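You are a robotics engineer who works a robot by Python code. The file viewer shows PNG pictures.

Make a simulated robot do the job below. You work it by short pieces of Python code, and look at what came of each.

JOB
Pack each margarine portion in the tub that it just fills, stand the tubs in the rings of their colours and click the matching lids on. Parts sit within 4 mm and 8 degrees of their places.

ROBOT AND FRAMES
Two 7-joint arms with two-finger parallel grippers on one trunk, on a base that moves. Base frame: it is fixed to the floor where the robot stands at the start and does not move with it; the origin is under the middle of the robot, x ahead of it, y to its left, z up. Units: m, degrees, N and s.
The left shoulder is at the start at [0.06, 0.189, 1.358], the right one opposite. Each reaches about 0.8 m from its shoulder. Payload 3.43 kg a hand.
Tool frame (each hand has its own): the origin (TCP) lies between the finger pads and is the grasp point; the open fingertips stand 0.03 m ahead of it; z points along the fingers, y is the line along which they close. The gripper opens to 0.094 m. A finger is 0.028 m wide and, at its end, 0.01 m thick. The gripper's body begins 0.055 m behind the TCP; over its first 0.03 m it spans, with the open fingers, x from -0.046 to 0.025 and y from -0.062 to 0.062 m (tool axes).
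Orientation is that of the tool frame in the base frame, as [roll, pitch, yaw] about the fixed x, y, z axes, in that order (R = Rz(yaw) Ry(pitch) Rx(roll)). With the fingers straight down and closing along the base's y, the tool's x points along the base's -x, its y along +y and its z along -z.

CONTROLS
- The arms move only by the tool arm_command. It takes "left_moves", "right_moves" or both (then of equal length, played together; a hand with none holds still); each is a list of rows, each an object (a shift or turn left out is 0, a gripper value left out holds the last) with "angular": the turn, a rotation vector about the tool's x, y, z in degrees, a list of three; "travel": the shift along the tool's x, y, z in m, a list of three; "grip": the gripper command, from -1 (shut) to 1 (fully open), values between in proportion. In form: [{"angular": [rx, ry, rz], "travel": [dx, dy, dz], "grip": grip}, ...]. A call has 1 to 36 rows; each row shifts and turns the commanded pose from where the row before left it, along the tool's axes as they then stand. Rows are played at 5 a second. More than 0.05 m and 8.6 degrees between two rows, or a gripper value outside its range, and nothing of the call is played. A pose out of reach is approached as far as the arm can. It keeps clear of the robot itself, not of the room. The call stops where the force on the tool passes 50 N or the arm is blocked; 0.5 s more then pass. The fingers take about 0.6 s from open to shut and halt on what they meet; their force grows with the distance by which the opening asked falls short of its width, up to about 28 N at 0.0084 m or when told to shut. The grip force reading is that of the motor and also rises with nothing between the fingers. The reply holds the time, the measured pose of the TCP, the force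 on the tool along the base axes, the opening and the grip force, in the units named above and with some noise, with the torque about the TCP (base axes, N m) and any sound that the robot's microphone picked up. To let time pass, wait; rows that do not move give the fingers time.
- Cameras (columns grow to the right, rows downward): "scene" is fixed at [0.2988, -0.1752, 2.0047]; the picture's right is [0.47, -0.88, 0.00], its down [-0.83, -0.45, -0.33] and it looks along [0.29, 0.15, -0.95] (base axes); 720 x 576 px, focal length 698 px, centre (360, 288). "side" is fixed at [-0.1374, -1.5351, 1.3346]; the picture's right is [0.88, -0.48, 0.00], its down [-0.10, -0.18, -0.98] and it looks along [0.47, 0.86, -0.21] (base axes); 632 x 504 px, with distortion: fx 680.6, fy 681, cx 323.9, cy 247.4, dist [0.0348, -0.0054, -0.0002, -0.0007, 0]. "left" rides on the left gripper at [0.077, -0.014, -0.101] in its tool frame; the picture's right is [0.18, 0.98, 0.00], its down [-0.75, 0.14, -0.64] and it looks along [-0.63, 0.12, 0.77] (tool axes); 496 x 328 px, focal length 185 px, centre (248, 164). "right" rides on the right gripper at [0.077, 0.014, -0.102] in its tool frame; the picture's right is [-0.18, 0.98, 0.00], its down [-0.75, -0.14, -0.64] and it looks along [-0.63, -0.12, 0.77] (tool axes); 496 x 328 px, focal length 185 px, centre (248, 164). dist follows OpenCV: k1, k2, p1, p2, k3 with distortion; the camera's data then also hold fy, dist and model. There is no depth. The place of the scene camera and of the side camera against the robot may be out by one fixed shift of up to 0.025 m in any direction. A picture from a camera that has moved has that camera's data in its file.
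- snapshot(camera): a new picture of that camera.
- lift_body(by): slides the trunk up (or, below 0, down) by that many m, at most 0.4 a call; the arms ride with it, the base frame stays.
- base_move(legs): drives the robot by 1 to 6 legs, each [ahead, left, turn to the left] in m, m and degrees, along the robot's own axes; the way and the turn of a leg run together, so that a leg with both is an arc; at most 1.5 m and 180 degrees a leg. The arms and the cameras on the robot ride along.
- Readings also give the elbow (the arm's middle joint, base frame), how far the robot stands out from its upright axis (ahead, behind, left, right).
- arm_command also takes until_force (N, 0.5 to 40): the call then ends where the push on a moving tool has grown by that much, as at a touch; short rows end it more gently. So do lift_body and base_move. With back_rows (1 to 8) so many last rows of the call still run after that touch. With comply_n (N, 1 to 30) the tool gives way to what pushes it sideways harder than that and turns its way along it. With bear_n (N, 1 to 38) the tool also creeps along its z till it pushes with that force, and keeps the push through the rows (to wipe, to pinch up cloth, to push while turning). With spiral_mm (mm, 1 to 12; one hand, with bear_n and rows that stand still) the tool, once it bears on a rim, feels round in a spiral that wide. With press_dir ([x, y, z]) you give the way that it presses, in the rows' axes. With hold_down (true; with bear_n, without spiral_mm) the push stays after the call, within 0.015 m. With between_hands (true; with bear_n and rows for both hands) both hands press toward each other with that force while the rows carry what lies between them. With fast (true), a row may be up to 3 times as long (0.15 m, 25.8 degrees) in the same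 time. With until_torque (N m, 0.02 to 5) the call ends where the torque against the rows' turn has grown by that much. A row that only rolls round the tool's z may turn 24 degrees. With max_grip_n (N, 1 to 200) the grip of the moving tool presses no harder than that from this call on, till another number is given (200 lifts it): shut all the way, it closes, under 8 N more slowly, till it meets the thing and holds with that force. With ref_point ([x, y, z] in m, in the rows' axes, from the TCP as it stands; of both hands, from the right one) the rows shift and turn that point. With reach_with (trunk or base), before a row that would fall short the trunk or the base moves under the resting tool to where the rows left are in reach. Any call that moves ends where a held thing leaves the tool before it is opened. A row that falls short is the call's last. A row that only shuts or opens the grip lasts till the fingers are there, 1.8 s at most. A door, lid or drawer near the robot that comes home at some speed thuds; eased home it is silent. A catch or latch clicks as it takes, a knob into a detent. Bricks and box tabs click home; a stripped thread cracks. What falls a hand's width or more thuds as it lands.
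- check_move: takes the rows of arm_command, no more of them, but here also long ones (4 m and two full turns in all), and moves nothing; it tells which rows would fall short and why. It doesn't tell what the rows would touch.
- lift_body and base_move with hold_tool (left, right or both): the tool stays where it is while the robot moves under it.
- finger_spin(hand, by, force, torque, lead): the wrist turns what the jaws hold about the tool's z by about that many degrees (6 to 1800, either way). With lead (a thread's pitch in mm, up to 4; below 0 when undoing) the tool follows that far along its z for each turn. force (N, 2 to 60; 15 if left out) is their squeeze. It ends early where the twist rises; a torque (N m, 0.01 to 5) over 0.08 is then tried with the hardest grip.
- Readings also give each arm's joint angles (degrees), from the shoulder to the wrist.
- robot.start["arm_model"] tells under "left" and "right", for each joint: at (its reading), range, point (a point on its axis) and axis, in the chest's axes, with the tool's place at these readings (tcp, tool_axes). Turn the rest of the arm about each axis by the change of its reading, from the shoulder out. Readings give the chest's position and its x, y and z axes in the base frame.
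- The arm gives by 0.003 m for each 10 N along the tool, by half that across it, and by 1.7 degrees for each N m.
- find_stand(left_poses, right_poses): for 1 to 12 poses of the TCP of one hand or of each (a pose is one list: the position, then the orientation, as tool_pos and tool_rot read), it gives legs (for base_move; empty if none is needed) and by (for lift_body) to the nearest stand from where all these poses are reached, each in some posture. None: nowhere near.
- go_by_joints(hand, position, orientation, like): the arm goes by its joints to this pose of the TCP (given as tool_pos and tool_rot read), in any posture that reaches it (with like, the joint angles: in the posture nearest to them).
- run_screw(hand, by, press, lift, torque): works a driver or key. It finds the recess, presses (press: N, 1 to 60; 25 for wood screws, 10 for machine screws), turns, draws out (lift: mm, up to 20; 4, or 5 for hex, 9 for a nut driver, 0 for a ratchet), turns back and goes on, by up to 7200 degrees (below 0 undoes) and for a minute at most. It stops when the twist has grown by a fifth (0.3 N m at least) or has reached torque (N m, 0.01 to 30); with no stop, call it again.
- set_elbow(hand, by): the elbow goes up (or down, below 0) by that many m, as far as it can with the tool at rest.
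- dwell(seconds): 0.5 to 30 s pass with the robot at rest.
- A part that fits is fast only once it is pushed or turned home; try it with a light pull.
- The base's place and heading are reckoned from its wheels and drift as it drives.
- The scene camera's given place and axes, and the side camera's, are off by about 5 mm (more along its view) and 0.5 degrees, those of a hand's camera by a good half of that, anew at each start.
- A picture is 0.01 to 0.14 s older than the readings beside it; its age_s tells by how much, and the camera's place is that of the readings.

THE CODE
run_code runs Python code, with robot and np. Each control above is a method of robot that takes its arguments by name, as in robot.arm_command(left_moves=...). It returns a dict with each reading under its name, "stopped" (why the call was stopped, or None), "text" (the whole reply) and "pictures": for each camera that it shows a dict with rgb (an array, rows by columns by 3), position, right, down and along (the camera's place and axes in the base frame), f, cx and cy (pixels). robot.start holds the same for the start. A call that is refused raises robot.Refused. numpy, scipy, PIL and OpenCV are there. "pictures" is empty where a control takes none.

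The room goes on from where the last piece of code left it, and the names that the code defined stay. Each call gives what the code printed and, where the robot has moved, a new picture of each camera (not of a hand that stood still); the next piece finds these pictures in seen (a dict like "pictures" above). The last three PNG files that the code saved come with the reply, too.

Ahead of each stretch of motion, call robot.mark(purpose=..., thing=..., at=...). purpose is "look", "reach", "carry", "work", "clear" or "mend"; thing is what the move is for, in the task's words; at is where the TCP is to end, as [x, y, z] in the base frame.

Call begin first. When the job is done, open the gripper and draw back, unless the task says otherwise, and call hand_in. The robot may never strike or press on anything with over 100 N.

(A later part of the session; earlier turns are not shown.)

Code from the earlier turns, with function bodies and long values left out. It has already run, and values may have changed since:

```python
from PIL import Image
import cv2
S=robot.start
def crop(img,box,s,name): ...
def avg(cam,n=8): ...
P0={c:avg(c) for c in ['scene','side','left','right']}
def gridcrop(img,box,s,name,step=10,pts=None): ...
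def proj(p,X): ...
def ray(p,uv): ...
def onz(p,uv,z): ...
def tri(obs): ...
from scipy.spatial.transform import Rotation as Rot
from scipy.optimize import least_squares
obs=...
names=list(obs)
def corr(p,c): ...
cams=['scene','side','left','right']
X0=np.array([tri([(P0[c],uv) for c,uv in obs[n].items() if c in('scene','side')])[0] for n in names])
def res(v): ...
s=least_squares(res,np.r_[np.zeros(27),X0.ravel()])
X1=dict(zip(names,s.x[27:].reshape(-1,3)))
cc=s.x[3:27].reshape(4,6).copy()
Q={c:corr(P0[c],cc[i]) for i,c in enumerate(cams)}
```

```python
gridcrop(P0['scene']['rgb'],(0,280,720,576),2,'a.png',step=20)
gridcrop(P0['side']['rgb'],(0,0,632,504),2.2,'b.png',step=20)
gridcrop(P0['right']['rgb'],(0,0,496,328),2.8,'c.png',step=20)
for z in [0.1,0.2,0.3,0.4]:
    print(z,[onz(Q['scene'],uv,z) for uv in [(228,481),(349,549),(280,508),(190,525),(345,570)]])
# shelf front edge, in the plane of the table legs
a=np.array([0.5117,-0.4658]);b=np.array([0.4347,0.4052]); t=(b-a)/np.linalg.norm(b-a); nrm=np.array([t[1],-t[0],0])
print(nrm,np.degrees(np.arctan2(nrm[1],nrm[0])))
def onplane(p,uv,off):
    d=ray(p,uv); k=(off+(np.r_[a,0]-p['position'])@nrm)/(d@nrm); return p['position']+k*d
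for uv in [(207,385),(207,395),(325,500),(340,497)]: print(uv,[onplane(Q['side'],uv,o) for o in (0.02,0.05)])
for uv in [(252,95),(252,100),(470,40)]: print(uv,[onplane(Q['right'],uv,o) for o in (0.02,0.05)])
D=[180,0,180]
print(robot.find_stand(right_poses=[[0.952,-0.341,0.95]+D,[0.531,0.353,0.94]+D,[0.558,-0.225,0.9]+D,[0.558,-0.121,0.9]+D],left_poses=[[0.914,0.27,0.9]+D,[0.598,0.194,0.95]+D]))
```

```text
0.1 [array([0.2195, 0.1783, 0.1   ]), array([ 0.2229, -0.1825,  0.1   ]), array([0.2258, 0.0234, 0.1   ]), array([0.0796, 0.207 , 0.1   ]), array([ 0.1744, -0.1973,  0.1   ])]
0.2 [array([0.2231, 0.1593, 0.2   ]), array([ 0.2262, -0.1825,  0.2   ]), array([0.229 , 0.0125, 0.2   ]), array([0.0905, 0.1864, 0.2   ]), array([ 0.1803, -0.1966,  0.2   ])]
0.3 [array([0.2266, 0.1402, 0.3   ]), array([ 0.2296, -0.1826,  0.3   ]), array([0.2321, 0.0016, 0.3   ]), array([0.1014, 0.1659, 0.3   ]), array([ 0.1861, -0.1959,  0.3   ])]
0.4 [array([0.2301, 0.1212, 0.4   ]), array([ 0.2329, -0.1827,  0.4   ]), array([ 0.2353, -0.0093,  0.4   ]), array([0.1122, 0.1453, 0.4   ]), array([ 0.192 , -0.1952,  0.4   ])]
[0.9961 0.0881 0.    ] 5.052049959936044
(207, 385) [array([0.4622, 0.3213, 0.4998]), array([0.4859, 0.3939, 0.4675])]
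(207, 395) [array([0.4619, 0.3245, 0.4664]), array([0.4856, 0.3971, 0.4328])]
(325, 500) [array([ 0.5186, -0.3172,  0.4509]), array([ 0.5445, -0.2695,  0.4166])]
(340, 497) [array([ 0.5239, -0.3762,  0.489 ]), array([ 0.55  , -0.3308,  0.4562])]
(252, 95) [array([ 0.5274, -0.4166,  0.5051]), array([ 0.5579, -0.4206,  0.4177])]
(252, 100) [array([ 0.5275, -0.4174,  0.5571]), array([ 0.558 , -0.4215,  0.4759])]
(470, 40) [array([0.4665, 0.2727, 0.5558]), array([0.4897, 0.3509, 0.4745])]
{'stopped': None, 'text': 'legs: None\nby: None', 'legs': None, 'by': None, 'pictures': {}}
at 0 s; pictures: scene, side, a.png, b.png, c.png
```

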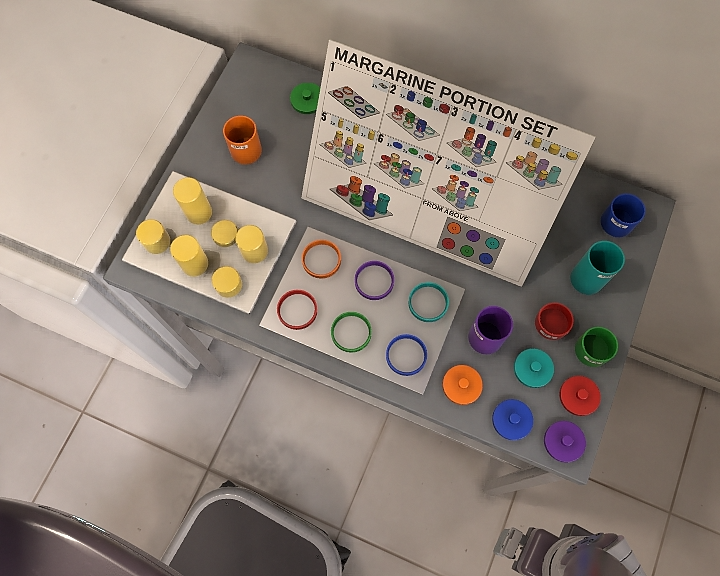

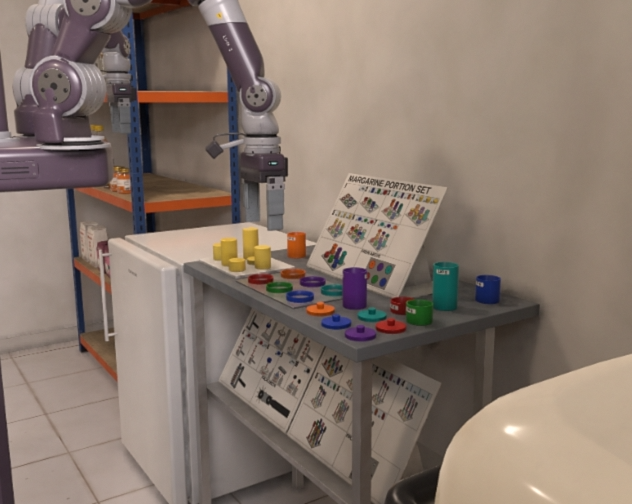

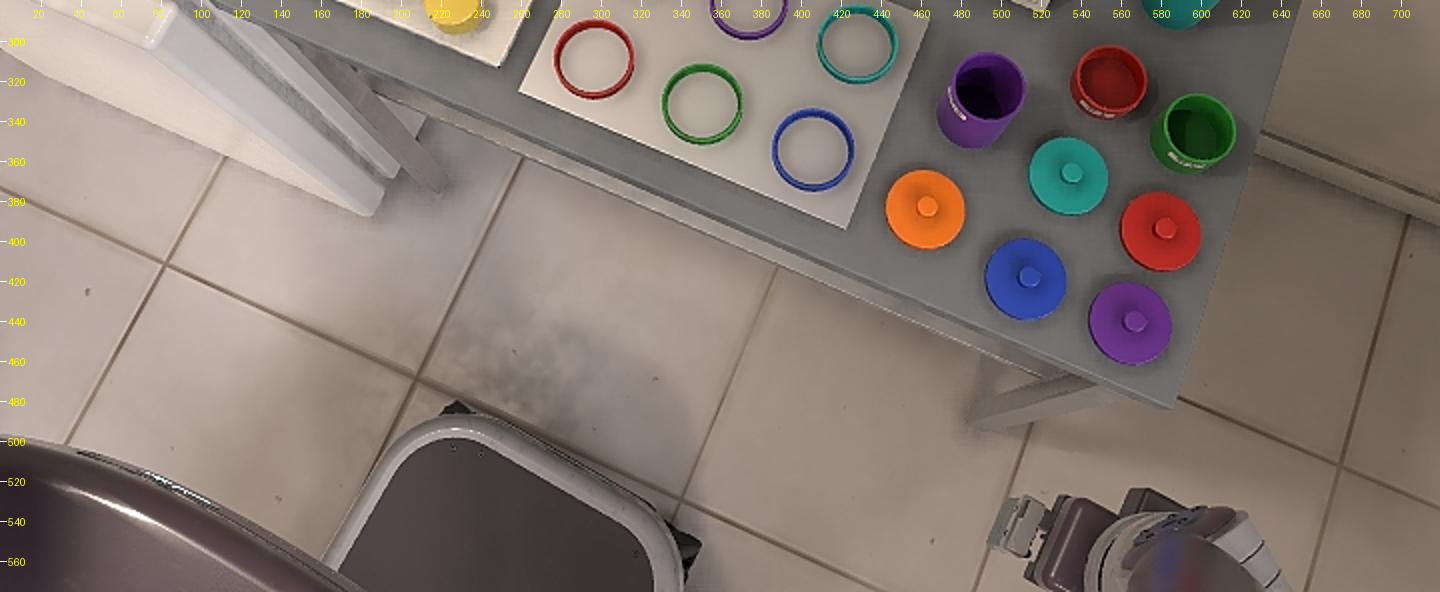

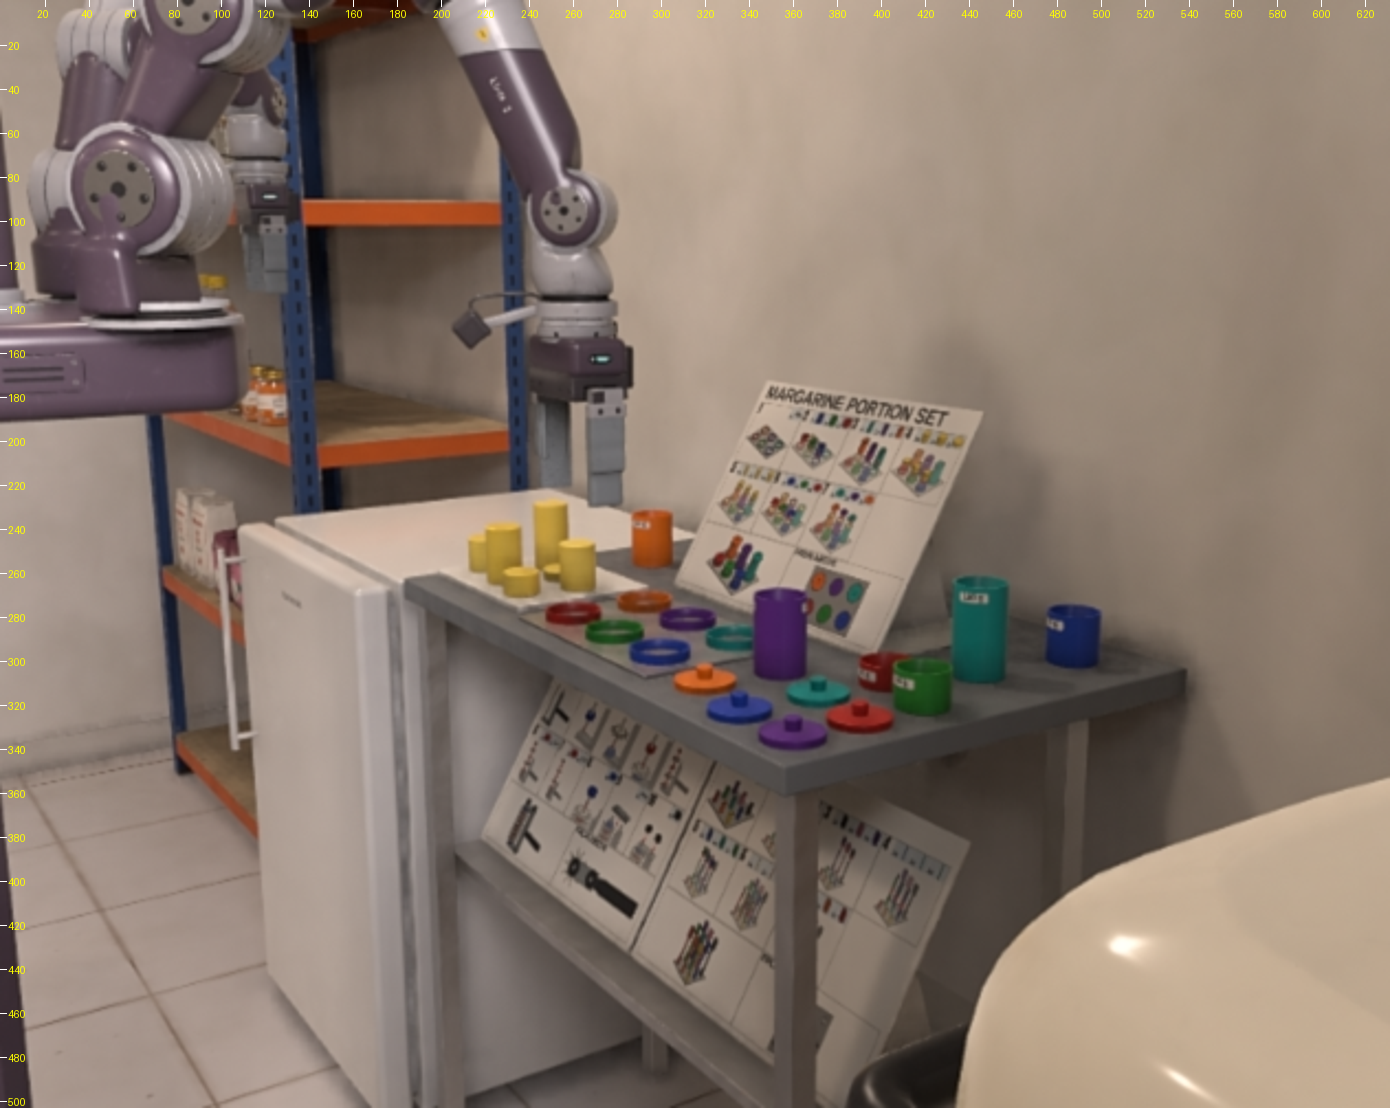

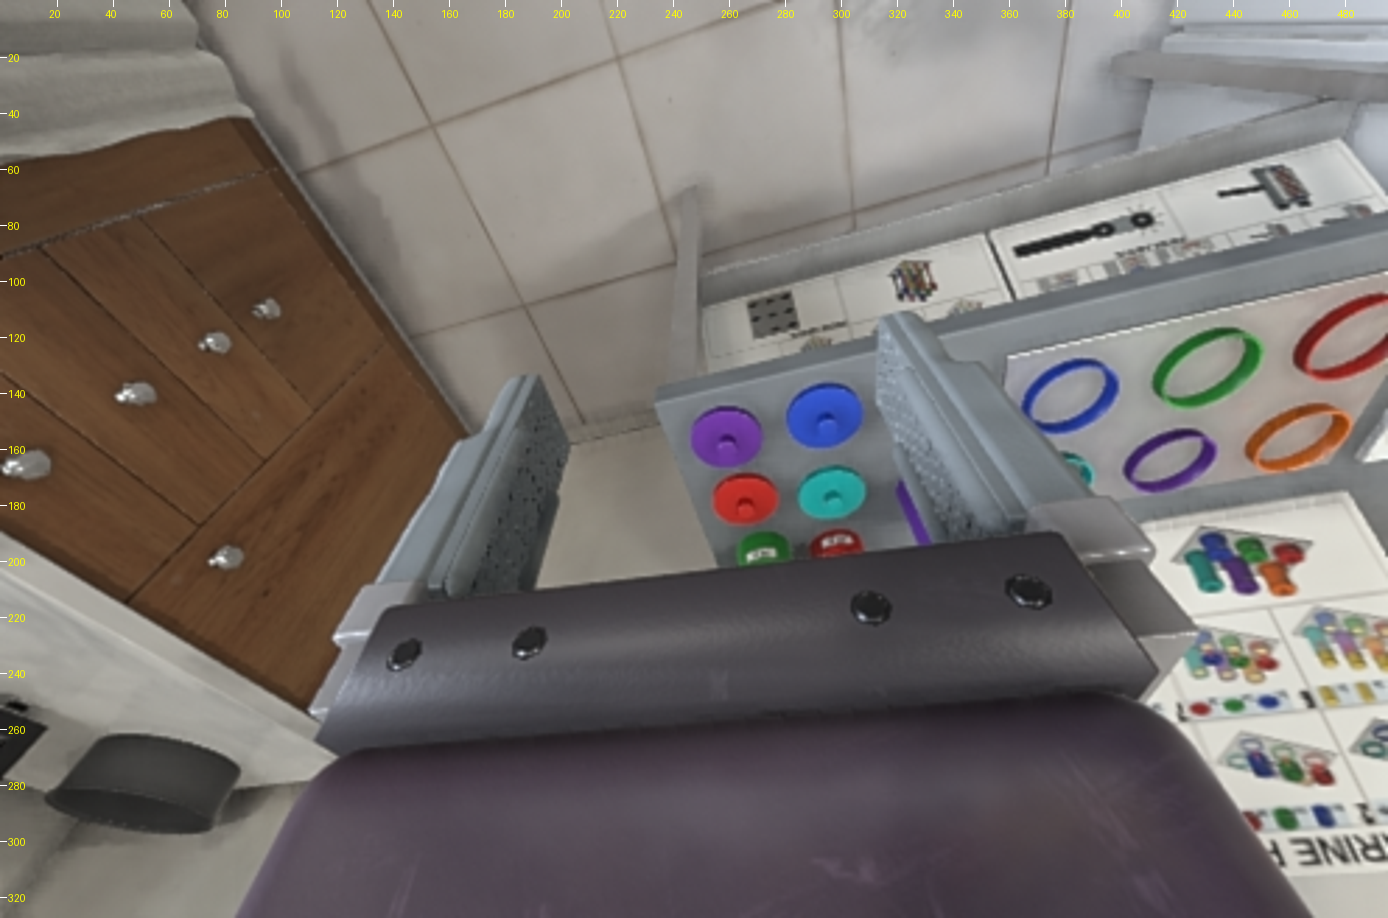

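```python
from scipy.ndimage import map_coordinates
COL='rgbopt'
W={'zt':0.861,'zb':0.873,'zp':0.867,'Rt':0.028,'Rp':0.022,'Rl':0.0315,'Hl':0.008,'Rk':0.008,'Hk':0.024,'Rro':0.033,'Rri':0.030,'Hr':0.014}
for n,X in X1.items():
    W[n+'.x'],W[n+'.y']=X[:2]
for i,c in enumerate(COL):
    W['tub_%s.h'%c]=0.030+0.015*i; W['por_%s.h'%c]=0.017+0.015*i
for i,c in enumerate(cams):
    W['bias.'+c]=0
    for j in range(6): W['%s.%d'%(c,j)]=s.x[3:27].reshape(4,6)[i,j] if i<2 else 0
for j in range(3): W['sh.%d'%j]=s.x[j]
OBJ=list(X1)
ON={n:{'tub':'zt','lid':'zt','por':'zb','rin':'zp'}[n[:3]] for n in OBJ}
def Rm(e): return Rot.from_euler('xyz',e,degrees=True).as_matrix()
def pieces(n,W):
    z=W[ON[n]]; k=n[:3]
    if k=='tub': return [(W['Rt'],0,z,z+W[n+'.h'])]
    if k=='por': return [(W['Rp'],0,z,z+W[n+'.h'])]
    if k=='lid': return [(W['Rl'],0,z,z+W['Hl']),(W['Rk'],0,z+W['Hl'],z+W['Hk'])]
    return [(W['Rro'],W['Rri'],z,z+W['Hr'])]
def camof(p,W):
    c=p['name']; v=np.array([W['%s.%d'%(c,j)] for j in range(6)])
    if c in('scene','side'):
        v[:3]+=[W['sh.%d'%j] for j in range(3)]; return corr(p,v)
    A=np.stack([p['right'],p['down'],p['along']],1)
    q=corr(p,np.r_[A@v[:3],A@v[3:]])
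    if 'id' in p and p['id']+'.0' in W: q=corr(q,np.array([W['%s.%d'%(p['id'],j)] for j in range(6)]))
    if p.get('fr') and p['fr']+'.0' in W:
        R=Rot.from_rotvec([0,0,W[p['fr']+'.5']]).as_matrix()
        q['position']=R@q['position']+[W[p['fr']+'.0'],W[p['fr']+'.1'],0]
        for k in ['right','down','along']: q[k]=R@q[k]
    return q
def rays(p,UV):
    x=(UV[:,0]-p['cx'])/p['f']; y=(UV[:,1]-p['cy'])/p.get('fy',p['f'])
    if 'dist' in p:
        u=cv2.undistortPoints(np.stack([x,y],1)[:,None],np.eye(3),p['dist'])[:,0]; x,y=u.T
    d=p['along']+x[:,None]*p['right']+y[:,None]*p['down']; return d/np.linalg.norm(d,axis=1)[:,None]
def cyl_int(o,D,c,R):
    e=o[:2]-c; a=(D[:,:2]**2).sum(1); b=D[:,:2]@e; disc=b*b-a*(e@e-R*R); sq=np.sqrt(np.maximum(disc,0))
    return np.where(disc>0,(-b-sq)/a,np.inf),np.where(disc>0,(-b+sq)/a,-np.inf)
def cast(q,UV,W,objs):
    D=rays(q,UV); o=q['position']; T=np.full(len(UV),np.inf); I=np.full(len(UV),-1)
    for i,n in enumerate(objs):
        c=np.array([W[n+'.x'],W[n+'.y']])
        for R,r,z0,z1 in pieces(n,W):
            a,b=cyl_int(o,D,c,R); t0=(z0-o[2])/D[:,2]; t1=(z1-o[2])/D[:,2]
            a=np.maximum(a,np.minimum(t0,t1)); b=np.minimum(b,np.maximum(t0,t1))
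            if r>0:
                ai,bi=cyl_int(o,D,c,r); a=np.where((a>=ai)&(a<bi),bi,a)
            h=(a<b)&(a>0)&(a<T); T[h]=a[h]; I[h]=i
    return T,I
def gripmask(p,W,dil=4):
    q=camof(dict(p,fr=None,id='none'),W); m=np.zeros(p['rgb'].shape[:2],np.uint8)
    R=Rm(p['rot']); w=p['width']/2
    def hull(P): 
        uv=proj(q,p['tcp']+np.array(P)@R.T); cv2.fillConvexPoly(m,cv2.convexHull(np.round(uv).astype(np.int32)),1)
    def box(x,y,z): hull([[a,b,c] for a in x for b in y for c in z])
    for sg in(-1,1):
        box((-.015,.015),(sg*(w-.001),sg*(w+.012)),(-.055,.031)); box((-.016,.016),(sg*w,sg*(w+.019)),(-.055,.006)); box((-.017,.017),(sg*w,sg*(w+.026)),(-.07,-.04))
    box((-.046,.026),(-.062,.062),(-.09,-.055)); m[255:,80:440]=1
    if p.get('held') is not None: hull(p['held'])
    return cv2.dilate(m,np.ones((2*dil+1,2*dil+1),np.uint8))
def cpts(q,n,W,sm):
    # sm rows: piece, kind(0 outer circle,1 inner circle,2 side), angle or sign, height fraction
    pc=np.array(pieces(n,W))[sm[:,0].astype(int)]; c=np.array([W[n+'.x'],W[n+'.y']])
    R=np.where(sm[:,1]==1,pc[:,1],pc[:,0]); e=q['position'][:2]-c
    ang=np.where(sm[:,1]==2,np.arctan2(e[1],e[0])+sm[:,2]*np.arccos(np.clip(R/np.linalg.norm(e),-1,1)),sm[:,2])
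    X=np.stack([c[0]+R*np.cos(ang),c[1]+R*np.sin(ang),pc[:,2]+sm[:,3]*(pc[:,3]-pc[:,2])],1)
    Tn=np.where((sm[:,1]==2)[:,None],[0,0,1.],np.stack([-np.sin(ang),np.cos(ang),0*ang],1))
    return X,Tn
def edge_search(img,uv,N,L):
    ss=np.arange(-L-1.5,L+1.51,.25); T=np.stack([-N[:,1],N[:,0]],1)
    prof=0
    for t in(-.7,0,.7):
        P=uv[:,None]+ss[None,:,None]*N[:,None]+t*T[:,None]
        prof=prof+np.stack([map_coordinates(img[...,k],[P[...,1],P[...,0]],order=1,mode='nearest') for k in range(3)],-1)/3
    mu=prof.mean(-1,keepdims=True); F=np.concatenate([prof-mu,mu*0.6],-1)
    d=F[:,:4].mean(1)-F[:,-4:].mean(1); con=np.linalg.norm(d,axis=1); a=(F*d[:,None]).sum(-1)/(con[:,None]**2+1e-6)
    g=a[:,:-4]-a[:,4:]; sg=ss[2:-2]; k=g.argmax(1); w=np.maximum(g-0.25*g.max(1,keepdims=True),0)*(abs(sg[None]-sg[k][:,None])<2.3)
    off=(w*sg).sum(1)/(w.sum(1)+1e-9)
    sat=np.linalg.norm(F[:,:4,:3].mean(1),axis=1)
    return off,(con>14)&(abs(off)<L)&(sat>14)
def measure(p,W,objs,L=2.5,fit=None,sp=2.5):
    q=camof(p,W); img=p['rgb'].astype(float); H,Wd=img.shape[:2]; out=[]
    m=gripmask(p,W) if p['name'] in('left','right') else np.zeros((H,Wd),np.uint8)
    if 'mask' in p: m=m|p['mask']
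    for i,n in enumerate(objs):
        if fit is not None and n not in fit: continue
        sm=[]; dist=(np.array([W[n+'.x'],W[n+'.y'],W[ON[n]]+.03])-q['position'])@q['along']
        if dist<0.06: continue
        px=q['f']/dist
        for k,(R,r,z0,z1) in enumerate(pieces(n,W)):
            for a in np.linspace(0,2*np.pi,int(np.clip(2*np.pi*R*px/sp,16,72)),endpoint=False):
                for h in(0,1):
                    sm.append((k,0,a,h))
                    if r>0: sm.append((k,1,a,h))
            nn=int(np.clip((z1-z0)*px/sp/1.5,1,16))
            for h in (np.arange(nn)+.5)/nn: sm+=[(k,2,-1,h),(k,2,1,h)]
        sm=np.array(sm); X,Tn=cpts(q,n,W,sm); uv=proj(q,X); t=proj(q,X+1e-4*Tn)-uv; t/=np.linalg.norm(t,axis=1)[:,None]; N=np.stack([t[:,1],-t[:,0]],1)
        N[cast(q,uv+.3*N,W,objs)[1]==i]*=-1
        dX=np.linalg.norm(X-q['position'],axis=1)
        ok=(uv[:,0]>5)&(uv[:,0]<Wd-6)&(uv[:,1]>5)&(uv[:,1]<H-6)
        T1,I1=cast(q,uv+.3*N,W,objs); T2,I2=cast(q,uv+(L+1.5)*N,W,objs)
        ok&=(cast(q,uv-.3*N,W,objs)[1]==i)&(I1!=i)&(I1==I2)&(T1>dX)
        thin=cast(q,uv-(L+1)*N,W,objs)[1]!=i
        if n[:3]!='rin': ok&=~thin
        for sgn in(-1,0,1):
            u=np.round(uv+sgn*L*N).astype(int); ok&=m[np.clip(u[:,1],0,H-1),np.clip(u[:,0],0,Wd-1)]==0
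        if ok.sum()<4: continue
        sm,uv,N,thin=sm[ok],uv[ok],N[ok],thin[ok]
        off,g=edge_search(img,uv,N,L)
        if thin.any():
            o2,g2=edge_search(img,uv+.7*N,N,1.2); off=np.where(thin,o2+.7,off); g=np.where(thin,g2,g)
        if g.sum()>=4: out.append((n,sm[g],(uv+off[:,None]*N)[g],N[g]))
    return out
def solve(W,pics,meas,free,prior,sig=0.5):
    free=list(free)
    def rp(V,p,ms):
        q=camof(p,V); return [(((proj(q,cpts(q,n,V,sm)[0])-e)*N).sum(1)+V['bias.'+p['name']])/sig for n,sm,e,N in ms]
    V=dict(W)
    def withstate(V,p):
        return V
    for it in range(3):
        Js=[];rs=[]
        for p,ms in zip(pics,meas):
            if not ms: continue
            r0=rp(V,p,ms); r=np.concatenate(r0); J=np.zeros((len(r),len(free))); st=np.cumsum([0]+[len(a) for a in r0]); idx={m[0]:k for k,m in enumerate(ms)}
            for j,f in enumerate(free):
                h=f.split('.')[0]; U=dict(V); U[f]+=1e-5
                if h in ON:
                    if h in idx: k=idx[h]; J[st[k]:st[k+1],j]=(rp(U,p,[ms[k]])[0]-r0[k])/1e-5
                elif (h in cams and h!=p['name']) or (h[:3]=='pic' and h!=p.get('id')): continue
                else: J[:,j]=(np.concatenate(rp(U,p,ms))-r)/1e-5
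            w=1/np.sqrt(1+(r/1.2)**2) if it>0 else 1/np.sqrt(1+(r/4)**2)
            Js.append(J*w[:,None]); rs.append(r*w); p['mad']=np.median(abs(r))*sig; p['n']=len(r)
        pr=np.array([prior.get(f,(W[f],0.01)) for f in free])
        Js.append(np.diag(1/pr[:,1])); rs.append((np.array([V[f] for f in free])-pr[:,0])/pr[:,1])
        J=np.vstack(Js); r=np.concatenate(rs); C=np.linalg.inv(J.T@J); d=-C@J.T@r
        for f,x in zip(free,d): V[f]+=x
    return V,dict(zip(free,np.sqrt(np.diag(C))))
for c in cams:
    P0[c]['name']=c
    P0[c]['cx']=S['pictures'][c]['cx']-.5; P0[c]['cy']=S['pictures'][c]['cy']-.5
    if c in('left','right'): P0[c].update(tcp=np.array(S[c+'_tool_pos']),rot=S[c+'_tool_rot'],width=S[c+'_width'],fr='fr0')
mk=np.zeros((576,720),np.uint8); cv2.fillConvexPoly(mk,np.array([(327,38),(597,136),(522,288),(299,199)]),1); P0['scene']['mask']=mk
PRI={}
for i,c in enumerate(cams):
    k=1 if i<2 else .55
    for j in range(6): PRI['%s.%d'%(c,j)]=(0,(0.004 if j<3 else np.radians(.35))*k)
    PRI['bias.'+c]=(0,.1)
for j in range(3): PRI['sh.%d'%j]=(0,.014)
pics=[P0[c] for c in cams]
for L in(3.5,2.5,2,2):
    ms=[measure(p,W,OBJ,L) for p in pics]; W,sd=solve(W,pics,ms,list(W),PRI)
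    print([(round(p['mad'],2),p['n']) for p in pics])
print({k:(round(v,4),round(sd[k],4)) for k,v in ((k,float(v)) for k,v in W.items())}.__repr__().replace('np.float64',''))
def overlay(p,W,ms,box,s,name):
    q=camof(p,W); gridcrop(p['rgb'],box,s,name,step=20,pts=np.vstack([proj(q,cpts(q,n,W,sm)[0]) for n,sm,e,N in ms]))
overlay(pics[0],W,ms[0],(100,70,660,480),2.6,'a.png'); overlay(pics[1],W,ms[1],(200,215,510,350),4.8,'b.png'); overlay(pics[3],W,ms[3],(225,85,496,215),5,'c.png')
```

```text
[(np.float64(0.11), 1459), (np.float64(0.17), 690), (np.float64(0.22), 243), (np.float64(0.18), 264)]
[(np.float64(0.11), 1657), (np.float64(0.17), 752), (np.float64(0.16), 311), (np.float64(0.15), 393)]
[(np.float64(0.11), 1677), (np.float64(0.17), 758), (np.float64(0.16), 326), (np.float64(0.15), 396)]
[(np.float64(0.11), 1697), (np.float64(0.17), 754), (np.float64(0.16), 326), (np.float64(0.15), 392)]
{'zt': (0.8604, (0.0019)), 'zb': (0.8691, (0.0019)), 'zp': (0.8644, (0.0019)), 'Rt': (0.028, (0.0001)), 'Rp': (0.0223, (0.0001)), 'Rl': (0.0314, (0.0001)), 'Hl': (0.0068, (0.0003)), 'Rk': (0.0073, (0.0006)), 'Hk': (0.0196, (0.0004)), 'Rro': (0.0332, (0.0001)), 'Rri': (0.0303, (0.0001)), 'Hr': (0.0103, (0.0002)), 'ring_b.x': (0.5625, (0.0014)), 'ring_b.y': (-0.1239, (0.0013)), 'ring_g.x': (0.5537, (0.0014)), 'ring_g.y': (-0.0247, (0.0013)), 'ring_r.x': (0.5452, (0.0014)), 'ring_r.y': (0.0745, (0.0013)), 'ring_t.x': (0.6619, (0.0015)), 'ring_t.y': (-0.1153, (0.0014)), 'ring_p.x': (0.653, (0.0015)), 'ring_p.y': (-0.0161, (0.0013)), 'ring_o.x': (0.6446, (0.0015)), 'ring_o.y': (0.0833, (0.0013)), 'lid_o.x': (0.5632, (0.0014)), 'lid_o.y': (-0.2272, (0.0014)), 'lid_b.x': (0.5502, (0.0015)), 'lid_b.y': (-0.3233, (0.0015)), 'lid_p.x': (0.5579, (0.0015)), 'lid_p.y': (-0.4108, (0.0016)), 'lid_t.x':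 (0.6441, (0.0015)), 'lid_t.y': (-0.3191, (0.0015)), 'lid_r.x': (0.6375, (0.0016)), 'lid_r.y': (-0.4037, (0.0016)), 'tub_o.x': (0.7698, (0.0017)), 'tub_o.y': (0.3141, (0.0016)), 'tub_p.x': (0.6542, (0.0015)), 'tub_p.y': (-0.2268, (0.0014)), 'tub_r.x': (0.7302, (0.0016)), 'tub_r.y': (-0.3155, (0.0015)), 'tub_g.x': (0.7186, (0.0016)), 'tub_g.y': (-0.3927, (0.0016)), 'tub_t.x': (0.8323, (0.0017)), 'tub_t.y': (-0.3372, (0.0016)), 'tub_b.x': (0.9565, (0.0019)), 'tub_b.y': (-0.3434, (0.0017)), 'por_t.x': (0.6193, (0.0016)), 'por_t.y': (0.3189, (0.0015)), 'por_p.x': (0.5336, (0.0015)), 'por_p.y': (0.2724, (0.0015)), 'por_o.x': (0.6033, (0.0015)), 'por_o.y': (0.1935, (0.0014)), 'por_b.x': (0.5372, (0.0015)), 'por_b.y': (0.3531, (0.0016)), 'por_g.x': (0.5285, (0.0014)), 'por_g.y': (0.2007, (0.0014)), 'por_r.x': (0.6083, (0.0015)), 'por_r.y': (0.2592, (0.0015)), 'lid_g.x': (0.9189, (0.0019)), 'lid_g.y': (0.2683, (0.0017)), 'tub_r.h': (0.0255, (0.0004)), 'por_r.h': (0.0001, (0.0008)), 'tub_g.h': (0.0407, (0.0004)), 'por_g.h': (0.0286, (0.0006)), 'tub_b.h': (0.0557, (0.0004)), 'por_b.h': (0.0436, (0.0006)), 'tub_o.h': (0.07, (0.0006)), 'por_o.h': (0.0585, (0.0006)), 'tub_p.h': (0.0852, (0.0004)), 'por_p.h': (0.0733, (0.0006)), 'tub_t.h': (0.101, (0.0004)), 'por_t.h': (0.0882, (0.0006)), 'bias.scene': (0.3123, (0.0577)), 'scene.0': (-0.0006, (0.0031)), 'scene.1': (-0.0028, (0.0033)), 'scene.2': (-0.0018, (0.003)), 'scene.3': (0.0026, (0.0014)), 'scene.4': (0.0048, (0.0017)), 'scene.5': (-0.0008, (0.0017)), 'bias.side': (0.0969, (0.0382)), 'side.0': (0.0001, (0.0031)), 'side.1': (0.002, (0.0033)), 'side.2': (0.0014, (0.003)), 'side.3': (-0.003, (0.0006)), 'side.4': (0.0034, (0.0008)), 'side.5': (0.0025, (0.0017)), 'bias.left': (0.0988, (0.046)), 'left.0': (0.0008, (0.0017)), 'left.1':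 (0.0014, (0.0016)), 'left.2': (-0.0025, (0.0017)), 'left.3': (-0.0025, (0.002)), 'left.4': (0.0008, (0.0016)), 'left.5': (-0.0002, (0.0016)), 'bias.right': (0.0469, (0.0493)), 'right.0': (-0.0003, (0.0016)), 'right.1': (-0.0015, (0.0016)), 'right.2': (0.0023, (0.0016)), 'right.3': (0.0052, (0.0019)), 'right.4': (-0.006, (0.0016)), 'right.5': (-0.0031, (0.0014)), 'sh.0': (-0.0052, (0.0037)), 'sh.1': (-0.0094, (0.0037)), 'sh.2': (-0.0051, (0.0033))}
at 0 s; pictures: a.png, b.png, c.png
```

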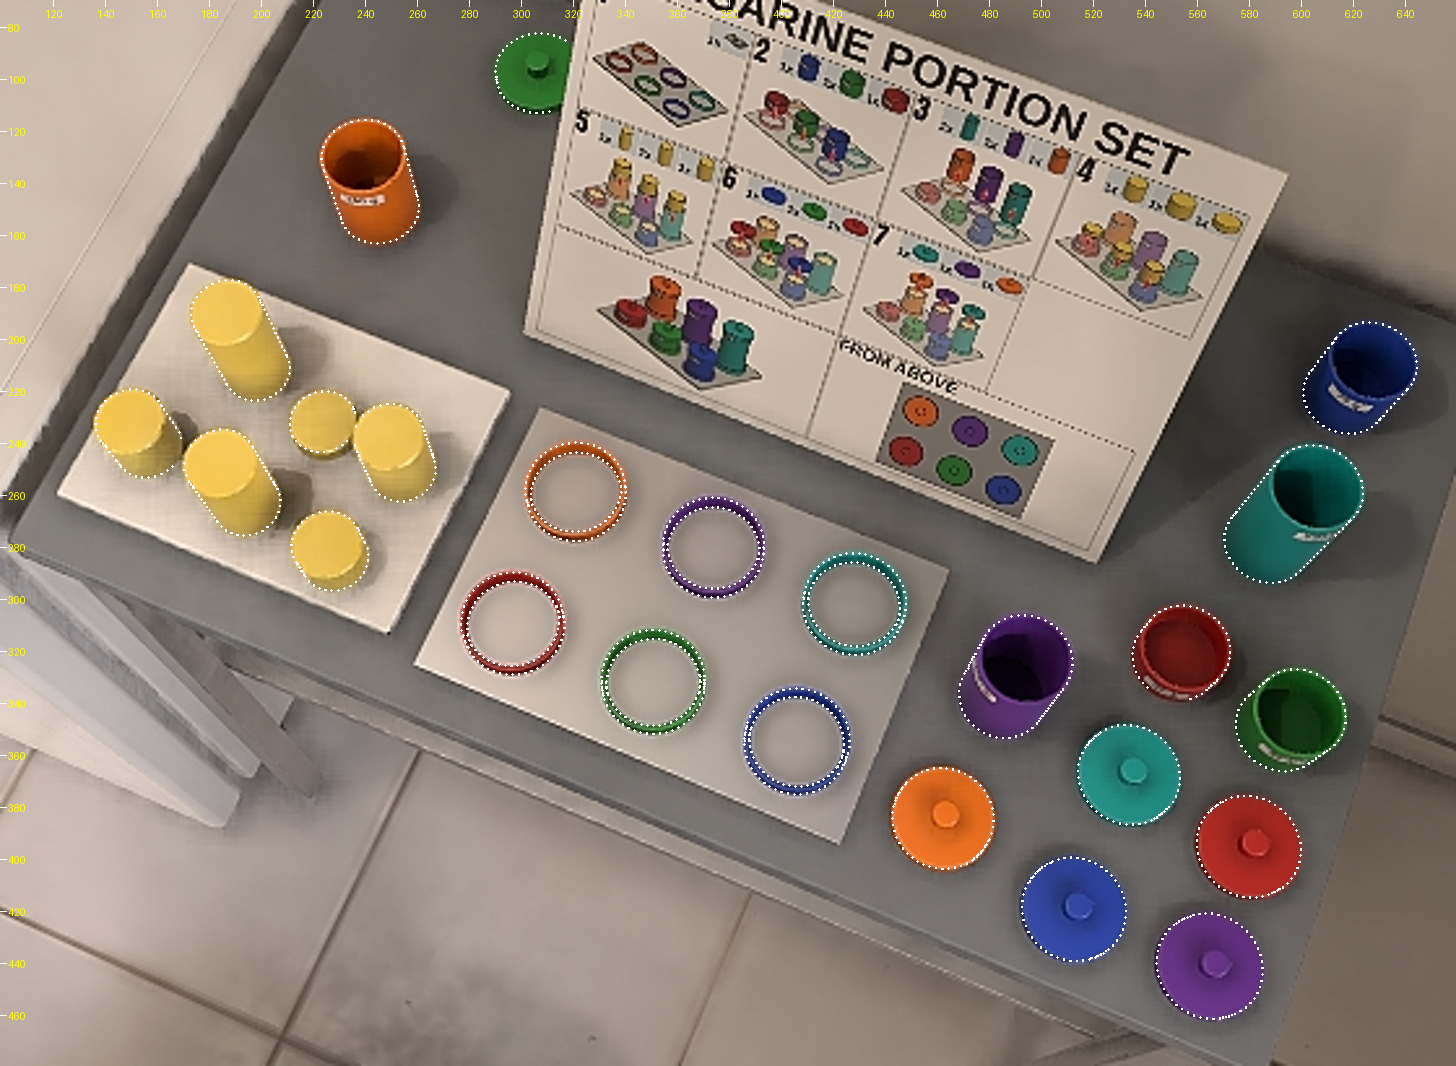

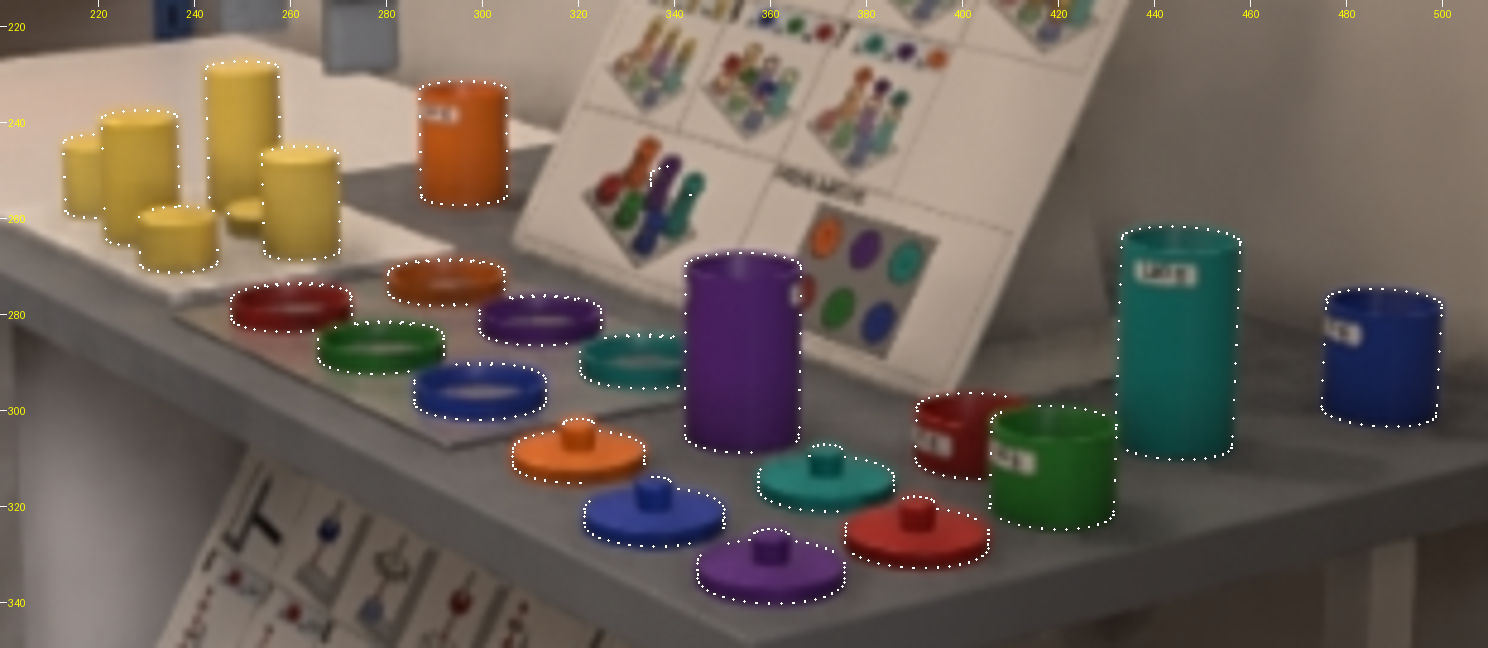

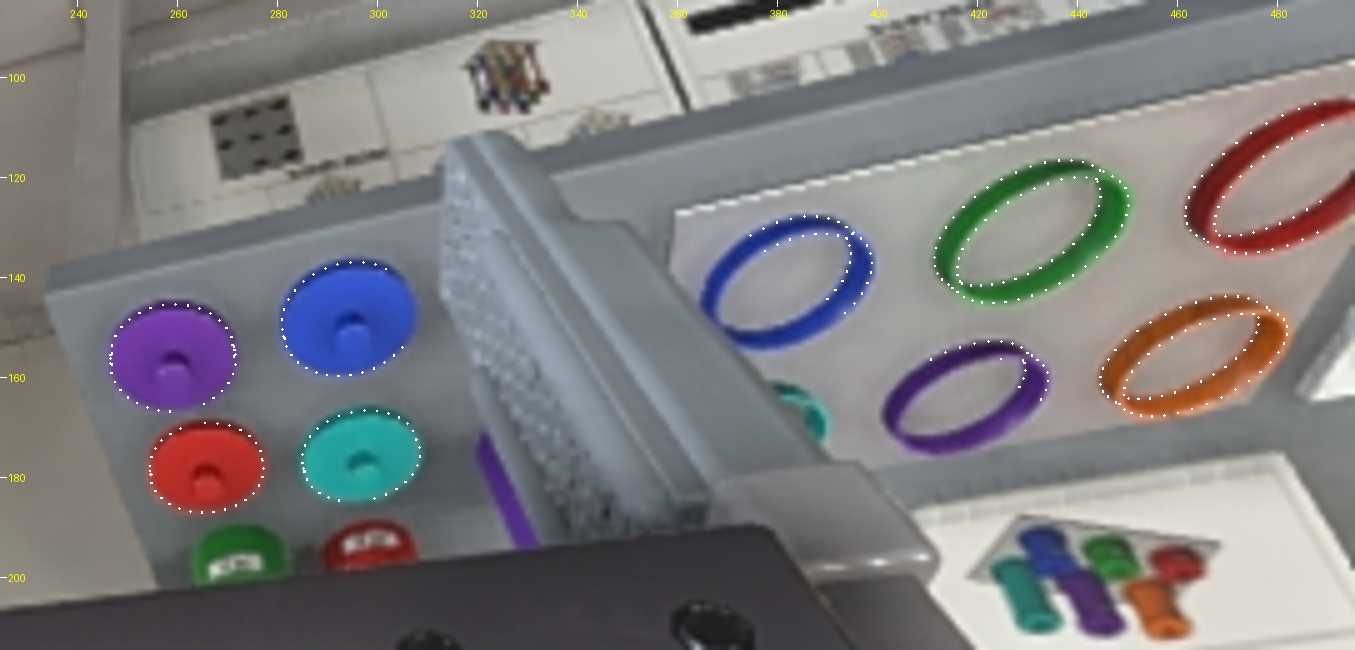

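```python
mk=np.zeros((504,632),np.uint8); cv2.fillConvexPoly(mk,np.array([(325,240),(360,240),(360,262),(325,262)]),1); P0['side']['mask']=mk
W['por_r.h']=0.0136; PRI['por_r.h']=(0.0136,0.0001); W['por_r.x']=0.605; W['por_r.y']=0.2545
for L in(2.5,2):
    ms=[measure(p,W,OBJ,L) for p in pics]; W,sd=solve(W,pics,ms,list(W),PRI)
print(W['por_r.x'],W['por_r.y'])
MS0=ms; W0=dict(W)
def xy(n): return np.array([W[n+'.x'],W[n+'.y']])
RD=Rm([180,0,180])
def ori(yaw,tilt=0): return Rot.from_euler('z',yaw,degrees=True).as_matrix()@Rot.from_euler('y',-tilt,degrees=True).as_matrix()@RD
def mkrows(p,R,poses):
    rows=[]
    for q in poses:
        r={'travel':(R.T@(q[0]-p)).tolist(),'angular':np.degrees(Rot.from_matrix(R.T@q[1]).as_rotvec()).tolist()}
        if len(q)>2 and q[2] is not None: r['grip']=float(q[2])
        rows.append(r); p,R=q[0],q[1]
    return rows
def test(base,hand,pl):
    B=Rot.from_euler('z',base[2],degrees=True).as_matrix(); o=np.array([base[0],base[1],base[3]])
    poses=[(B.T@(np.r_[xy(n),z]-o),B.T@ori(yaw,tilt)) for n,z,yaw,tilt in pl]
    r=robot.check_move(**{hand+'_moves':mkrows(np.array(S[hand+'_tool_pos']),Rm(S[hand+'_tool_rot']),poses)})
    print(hand,[a[0] for a in pl],r['text'][:500].replace('\n',' | '))
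base=(0.32,0.025,-5,0)
test(base,'right',[('por_t',1.08,50,0),('por_t',.97,50,0),('tub_t',1.08,-10,0),('tub_t',.99,-10,0)])
test(base,'right',[('por_b',1.02,70,15),('por_b',.925,70,15),('tub_b',1.05,-15,15),('tub_b',.92,-15,15)])
test(base,'right',[('tub_b',1.05,-15,15),('ring_b',1.04,15,15),('ring_b',.92,15,15)])
test(base,'right',[('lid_o',1.0,0,0),('lid_o',.895,0,0),('ring_b',.9,0,0),('lid_b',.895,0,0),('por_r',.895,60,0)])
test(base,'left',[('por_o',1.03,0,0),('por_o',.94,0,0),('lid_g',1.0,5,0),('lid_g',.895,5,0),('ring_g',.92,-30,0)])
```

```text
0.6053980232602316 0.2541594055541571
right ['por_t', 'por_t', 'tub_t', 'tub_t'] every row is in reach
right ['por_b', 'por_b', 'tub_b', 'tub_b'] right hand would fall short: row 1, 2, 3, 4 (row 1: the arm would meet the robot's body; short by 0.364 m and 36.0 degrees; the last pose is in reach with the trunk moved by -0.1 m; with reach_with the robot looks for a place from which the rows are in reach)
right ['tub_b', 'ring_b', 'ring_b'] right hand would fall short: row 2, 3 (row 2: joint 2, 3, 5, 7 at its end (1 is at the shoulder); short by 0.038 m and 2.0 degrees; another posture of the arm reaches the last pose; with reach_with the robot looks for a place from which the rows are in reach)
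right ['lid_o', 'lid_o', 'ring_b', 'lid_b', 'por_r'] every row is in reach
left ['por_o', 'por_o', 'lid_g', 'lid_g', 'ring_g'] every row is in reach
at 0 s; pictures: scene, side
```

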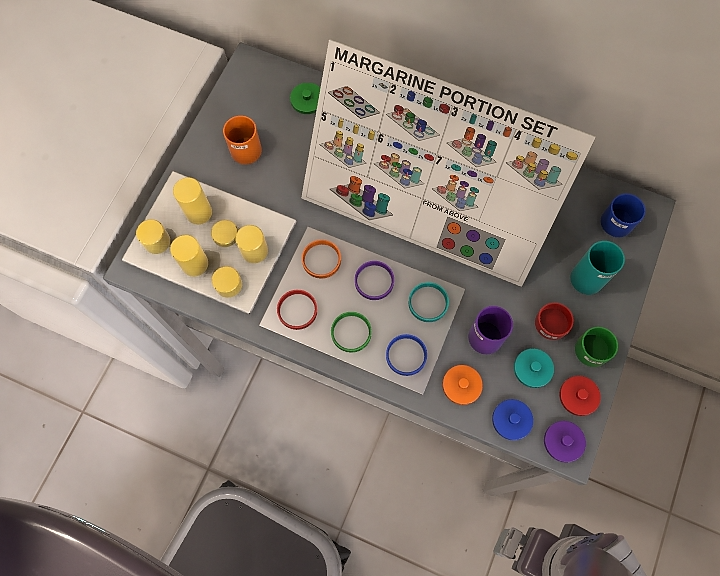

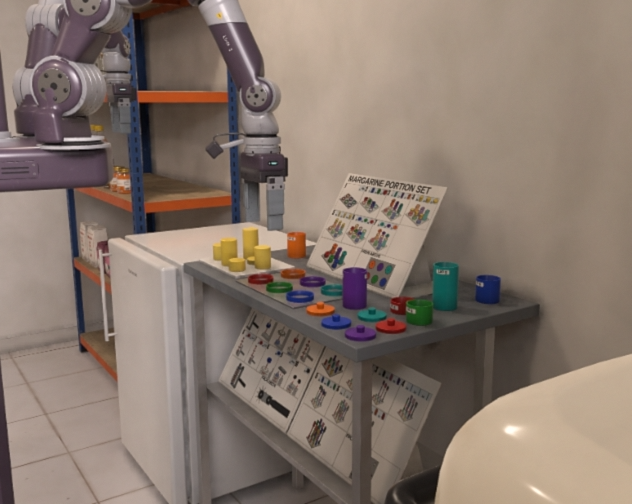

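```python
W['via.x'],W['via.y']=0.68,-0.05
for base in [(0.325,-0.012,20,0),(0.325,-0.012,20,-0.05),(0.335,-0.012,20,0)]:
    B=Rot.from_euler('z',base[2],degrees=True).as_matrix(); sr=(B@[0.0587,-0.189,0])[:2]+base[:2]
    print(base,sr,{n:round(float(np.linalg.norm(xy(n)-sr)),3) for n in ['por_b','por_t','tub_b','tub_p']})
    test(base,'right',[('via',1.1,20,0),('por_t',1.08,35,0),('por_t',.97,35,0),('via',1.08,20,0),('tub_p',1.08,5,0),('tub_t',1.08,0,0),('tub_t',.99,0,0)])
    test(base,'right',[('via',1.1,20,0),('por_b',1.02,35,0),('por_b',.925,35,0),('via',1.05,20,0),('tub_p',1.05,5,0),('tub_b',1.04,0,0),('tub_b',.92,0,0)])
    test(base,'right',[('tub_p',1.08,5,0),('tub_p',.975,5,0),('tub_g',.93,0,0),('tub_r',.915,0,0),('via',1.02,20,0),('por_r',.9,35,0),('por_g',.9,35,0)])
    test(base,'left',[('por_o',1.03,0,0),('por_o',.94,0,0),('tub_o',1.04,5,0),('tub_o',.93,5,0),('ring_o',.93,0,0)])
del W['via.x'],W['via.y']
```

```text
(0.325, -0.012, 20, 0) [ 0.4448 -0.1695] {'por_b': 0.531, 'por_t': 0.519, 'tub_b': 0.541, 'tub_p': 0.218}
right ['via', 'por_t', 'por_t', 'via', 'tub_p', 'tub_t', 'tub_t'] every row is in reach
right ['via', 'por_b', 'por_b', 'via', 'tub_p', 'tub_b', 'tub_b'] every row is in reach
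right ['tub_p', 'tub_p', 'tub_g', 'tub_r', 'via', 'por_r', 'por_g'] every row is in reach
left ['por_o', 'por_o', 'tub_o', 'tub_o', 'ring_o'] every row is in reach
(0.325, -0.012, 20, -0.05) [ 0.4448 -0.1695] {'por_b': 0.531, 'por_t': 0.519, 'tub_b': 0.541, 'tub_p': 0.218}
right ['via', 'por_t', 'por_t', 'via', 'tub_p', 'tub_t', 'tub_t'] every row is in reach
right ['via', 'por_b', 'por_b', 'via', 'tub_p', 'tub_b', 'tub_b'] every row is in reach
right ['tub_p', 'tub_p', 'tub_g', 'tub_r', 'via', 'por_r', 'por_g'] every row is in reach
left ['por_o', 'por_o', 'tub_o', 'tub_o', 'ring_o'] every row is in reach
(0.335, -0.012, 20, 0) [ 0.4548 -0.1695] {'por_b': 0.529, 'por_t': 0.516, 'tub_b': 0.532, 'tub_p': 0.208}
right ['via', 'por_t', 'por_t', 'via', 'tub_p', 'tub_t', 'tub_t'] right hand would fall short: row 5 (row 5: the arm would meet the robot's body; short by 0.077 m and 7.0 degrees; another posture of the arm reaches the last pose; with reach_with the robot looks for a place from which the rows are in reach)
right ['via', 'por_b', 'por_b', 'via', 'tub_p', 'tub_b', 'tub_b'] every row is in reach
right ['tub_p', 'tub_p', 'tub_g', 'tub_r', 'via', 'por_r', 'por_g'] every row is in reach
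left ['por_o', 'por_o', 'tub_o', 'tub_o', 'ring_o'] every row is in reach
at 0 s; pictures: scene, side
```

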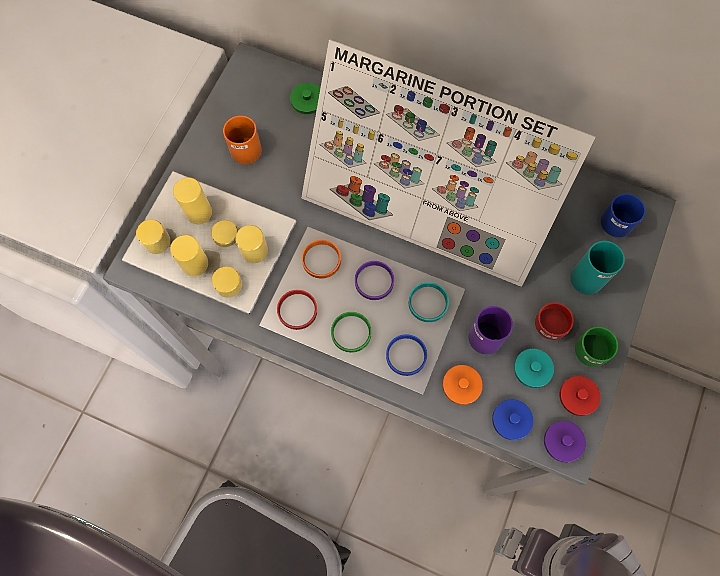

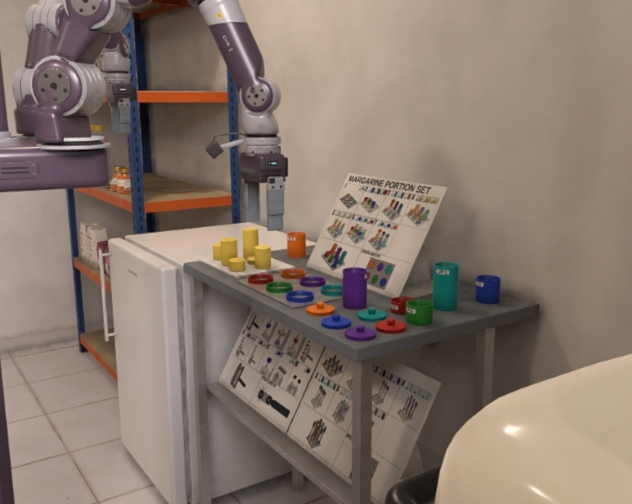

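```python
def leg(cur,goal):
    th=np.radians(goal[2]-cur[2]); h=np.radians(cur[2]); d=np.array([[np.cos(h),np.sin(h)],[-np.sin(h),np.cos(h)]])@(np.array(goal[:2])-cur[:2])
    V=np.array([[np.sin(th),np.cos(th)-1],[1-np.cos(th),np.sin(th)]])/th if abs(th)>1e-4 else np.eye(2)
    return np.linalg.solve(V,d).tolist()+[float(np.degrees(th))]
lg=leg([0,0,0],[0.325,-0.012,20]); print(lg)
robot.mark(purpose='reach',thing='tallest margarine portion',at=[0.619,0.319,0.972])
r=robot.base_move(legs=[lg]); print(r['text'])
for i in range(4):
    q=robot.snapshot(camera='right'); print(q['pictures']['right']['position'],q['pictures']['right']['along'])
print(q.keys(),q['text'])
```

```text
[0.31959886172028545, -0.06860110555711459, 20.0]
t: 2.1
left_tool_pos: [0.4409, 0.5226, 1.2741]
left_tool_rot: [-179.9, -0.2, -160.2]
left_ft_force: [0.1, -0.5, -0.7]
left_wrist_torque: [-0.02, 0.04, 0.0]
left_width: 0.0938
left_grasp_force: 0.0
left_joint angles: [50.5, 21.6, -4.4, 117.5, 0.1, 45.2, -50.6]
left_elbow: [0.3622, 0.3178, 1.6476]
right_tool_pos: [0.7899, -0.2663, 1.135]
right_tool_rot: [180.0, -0.3, -160.1]
right_ft_force: [0.3, 0.2, 0.5]
right_wrist_torque: [-0.01, 0.04, 0.02]
right_width: 0.0939
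right_grasp_force: 0.1
right_joint angles: [36.0, 24.8, 26.4, 104.5, 0.0, 24.4, -36.0]
right_elbow: [0.6478, -0.2267, 1.5738]
trunk travel left (down, up): [-0.93, 0.06]
robot x, y, heading: [0.3209, -0.0096, 19.6]
stands out: [0.408, 0.244, 0.525, 0.46]
chest position: [0.3299, -0.0089, 1.3572]
chest axes: [[0.9407, 0.3391, -0.0051], [-0.3391, 0.9407, 0.0004], [0.0049, 0.0013, 1.0]]
[ 0.7125 -0.2785  1.2377] [ 0.6311  0.1022 -0.7689]
[ 0.7125 -0.2785  1.2377] [ 0.6311  0.1022 -0.7689]
[ 0.7125 -0.2785  1.2377] [ 0.6311  0.1022 -0.7689]
[ 0.7125 -0.2785  1.2377] [ 0.6311  0.1022 -0.7689]
dict_keys(['stopped', 'text', 'taken', 'pictures']) taken
at 2 s; pictures: scene, right, left, side
```

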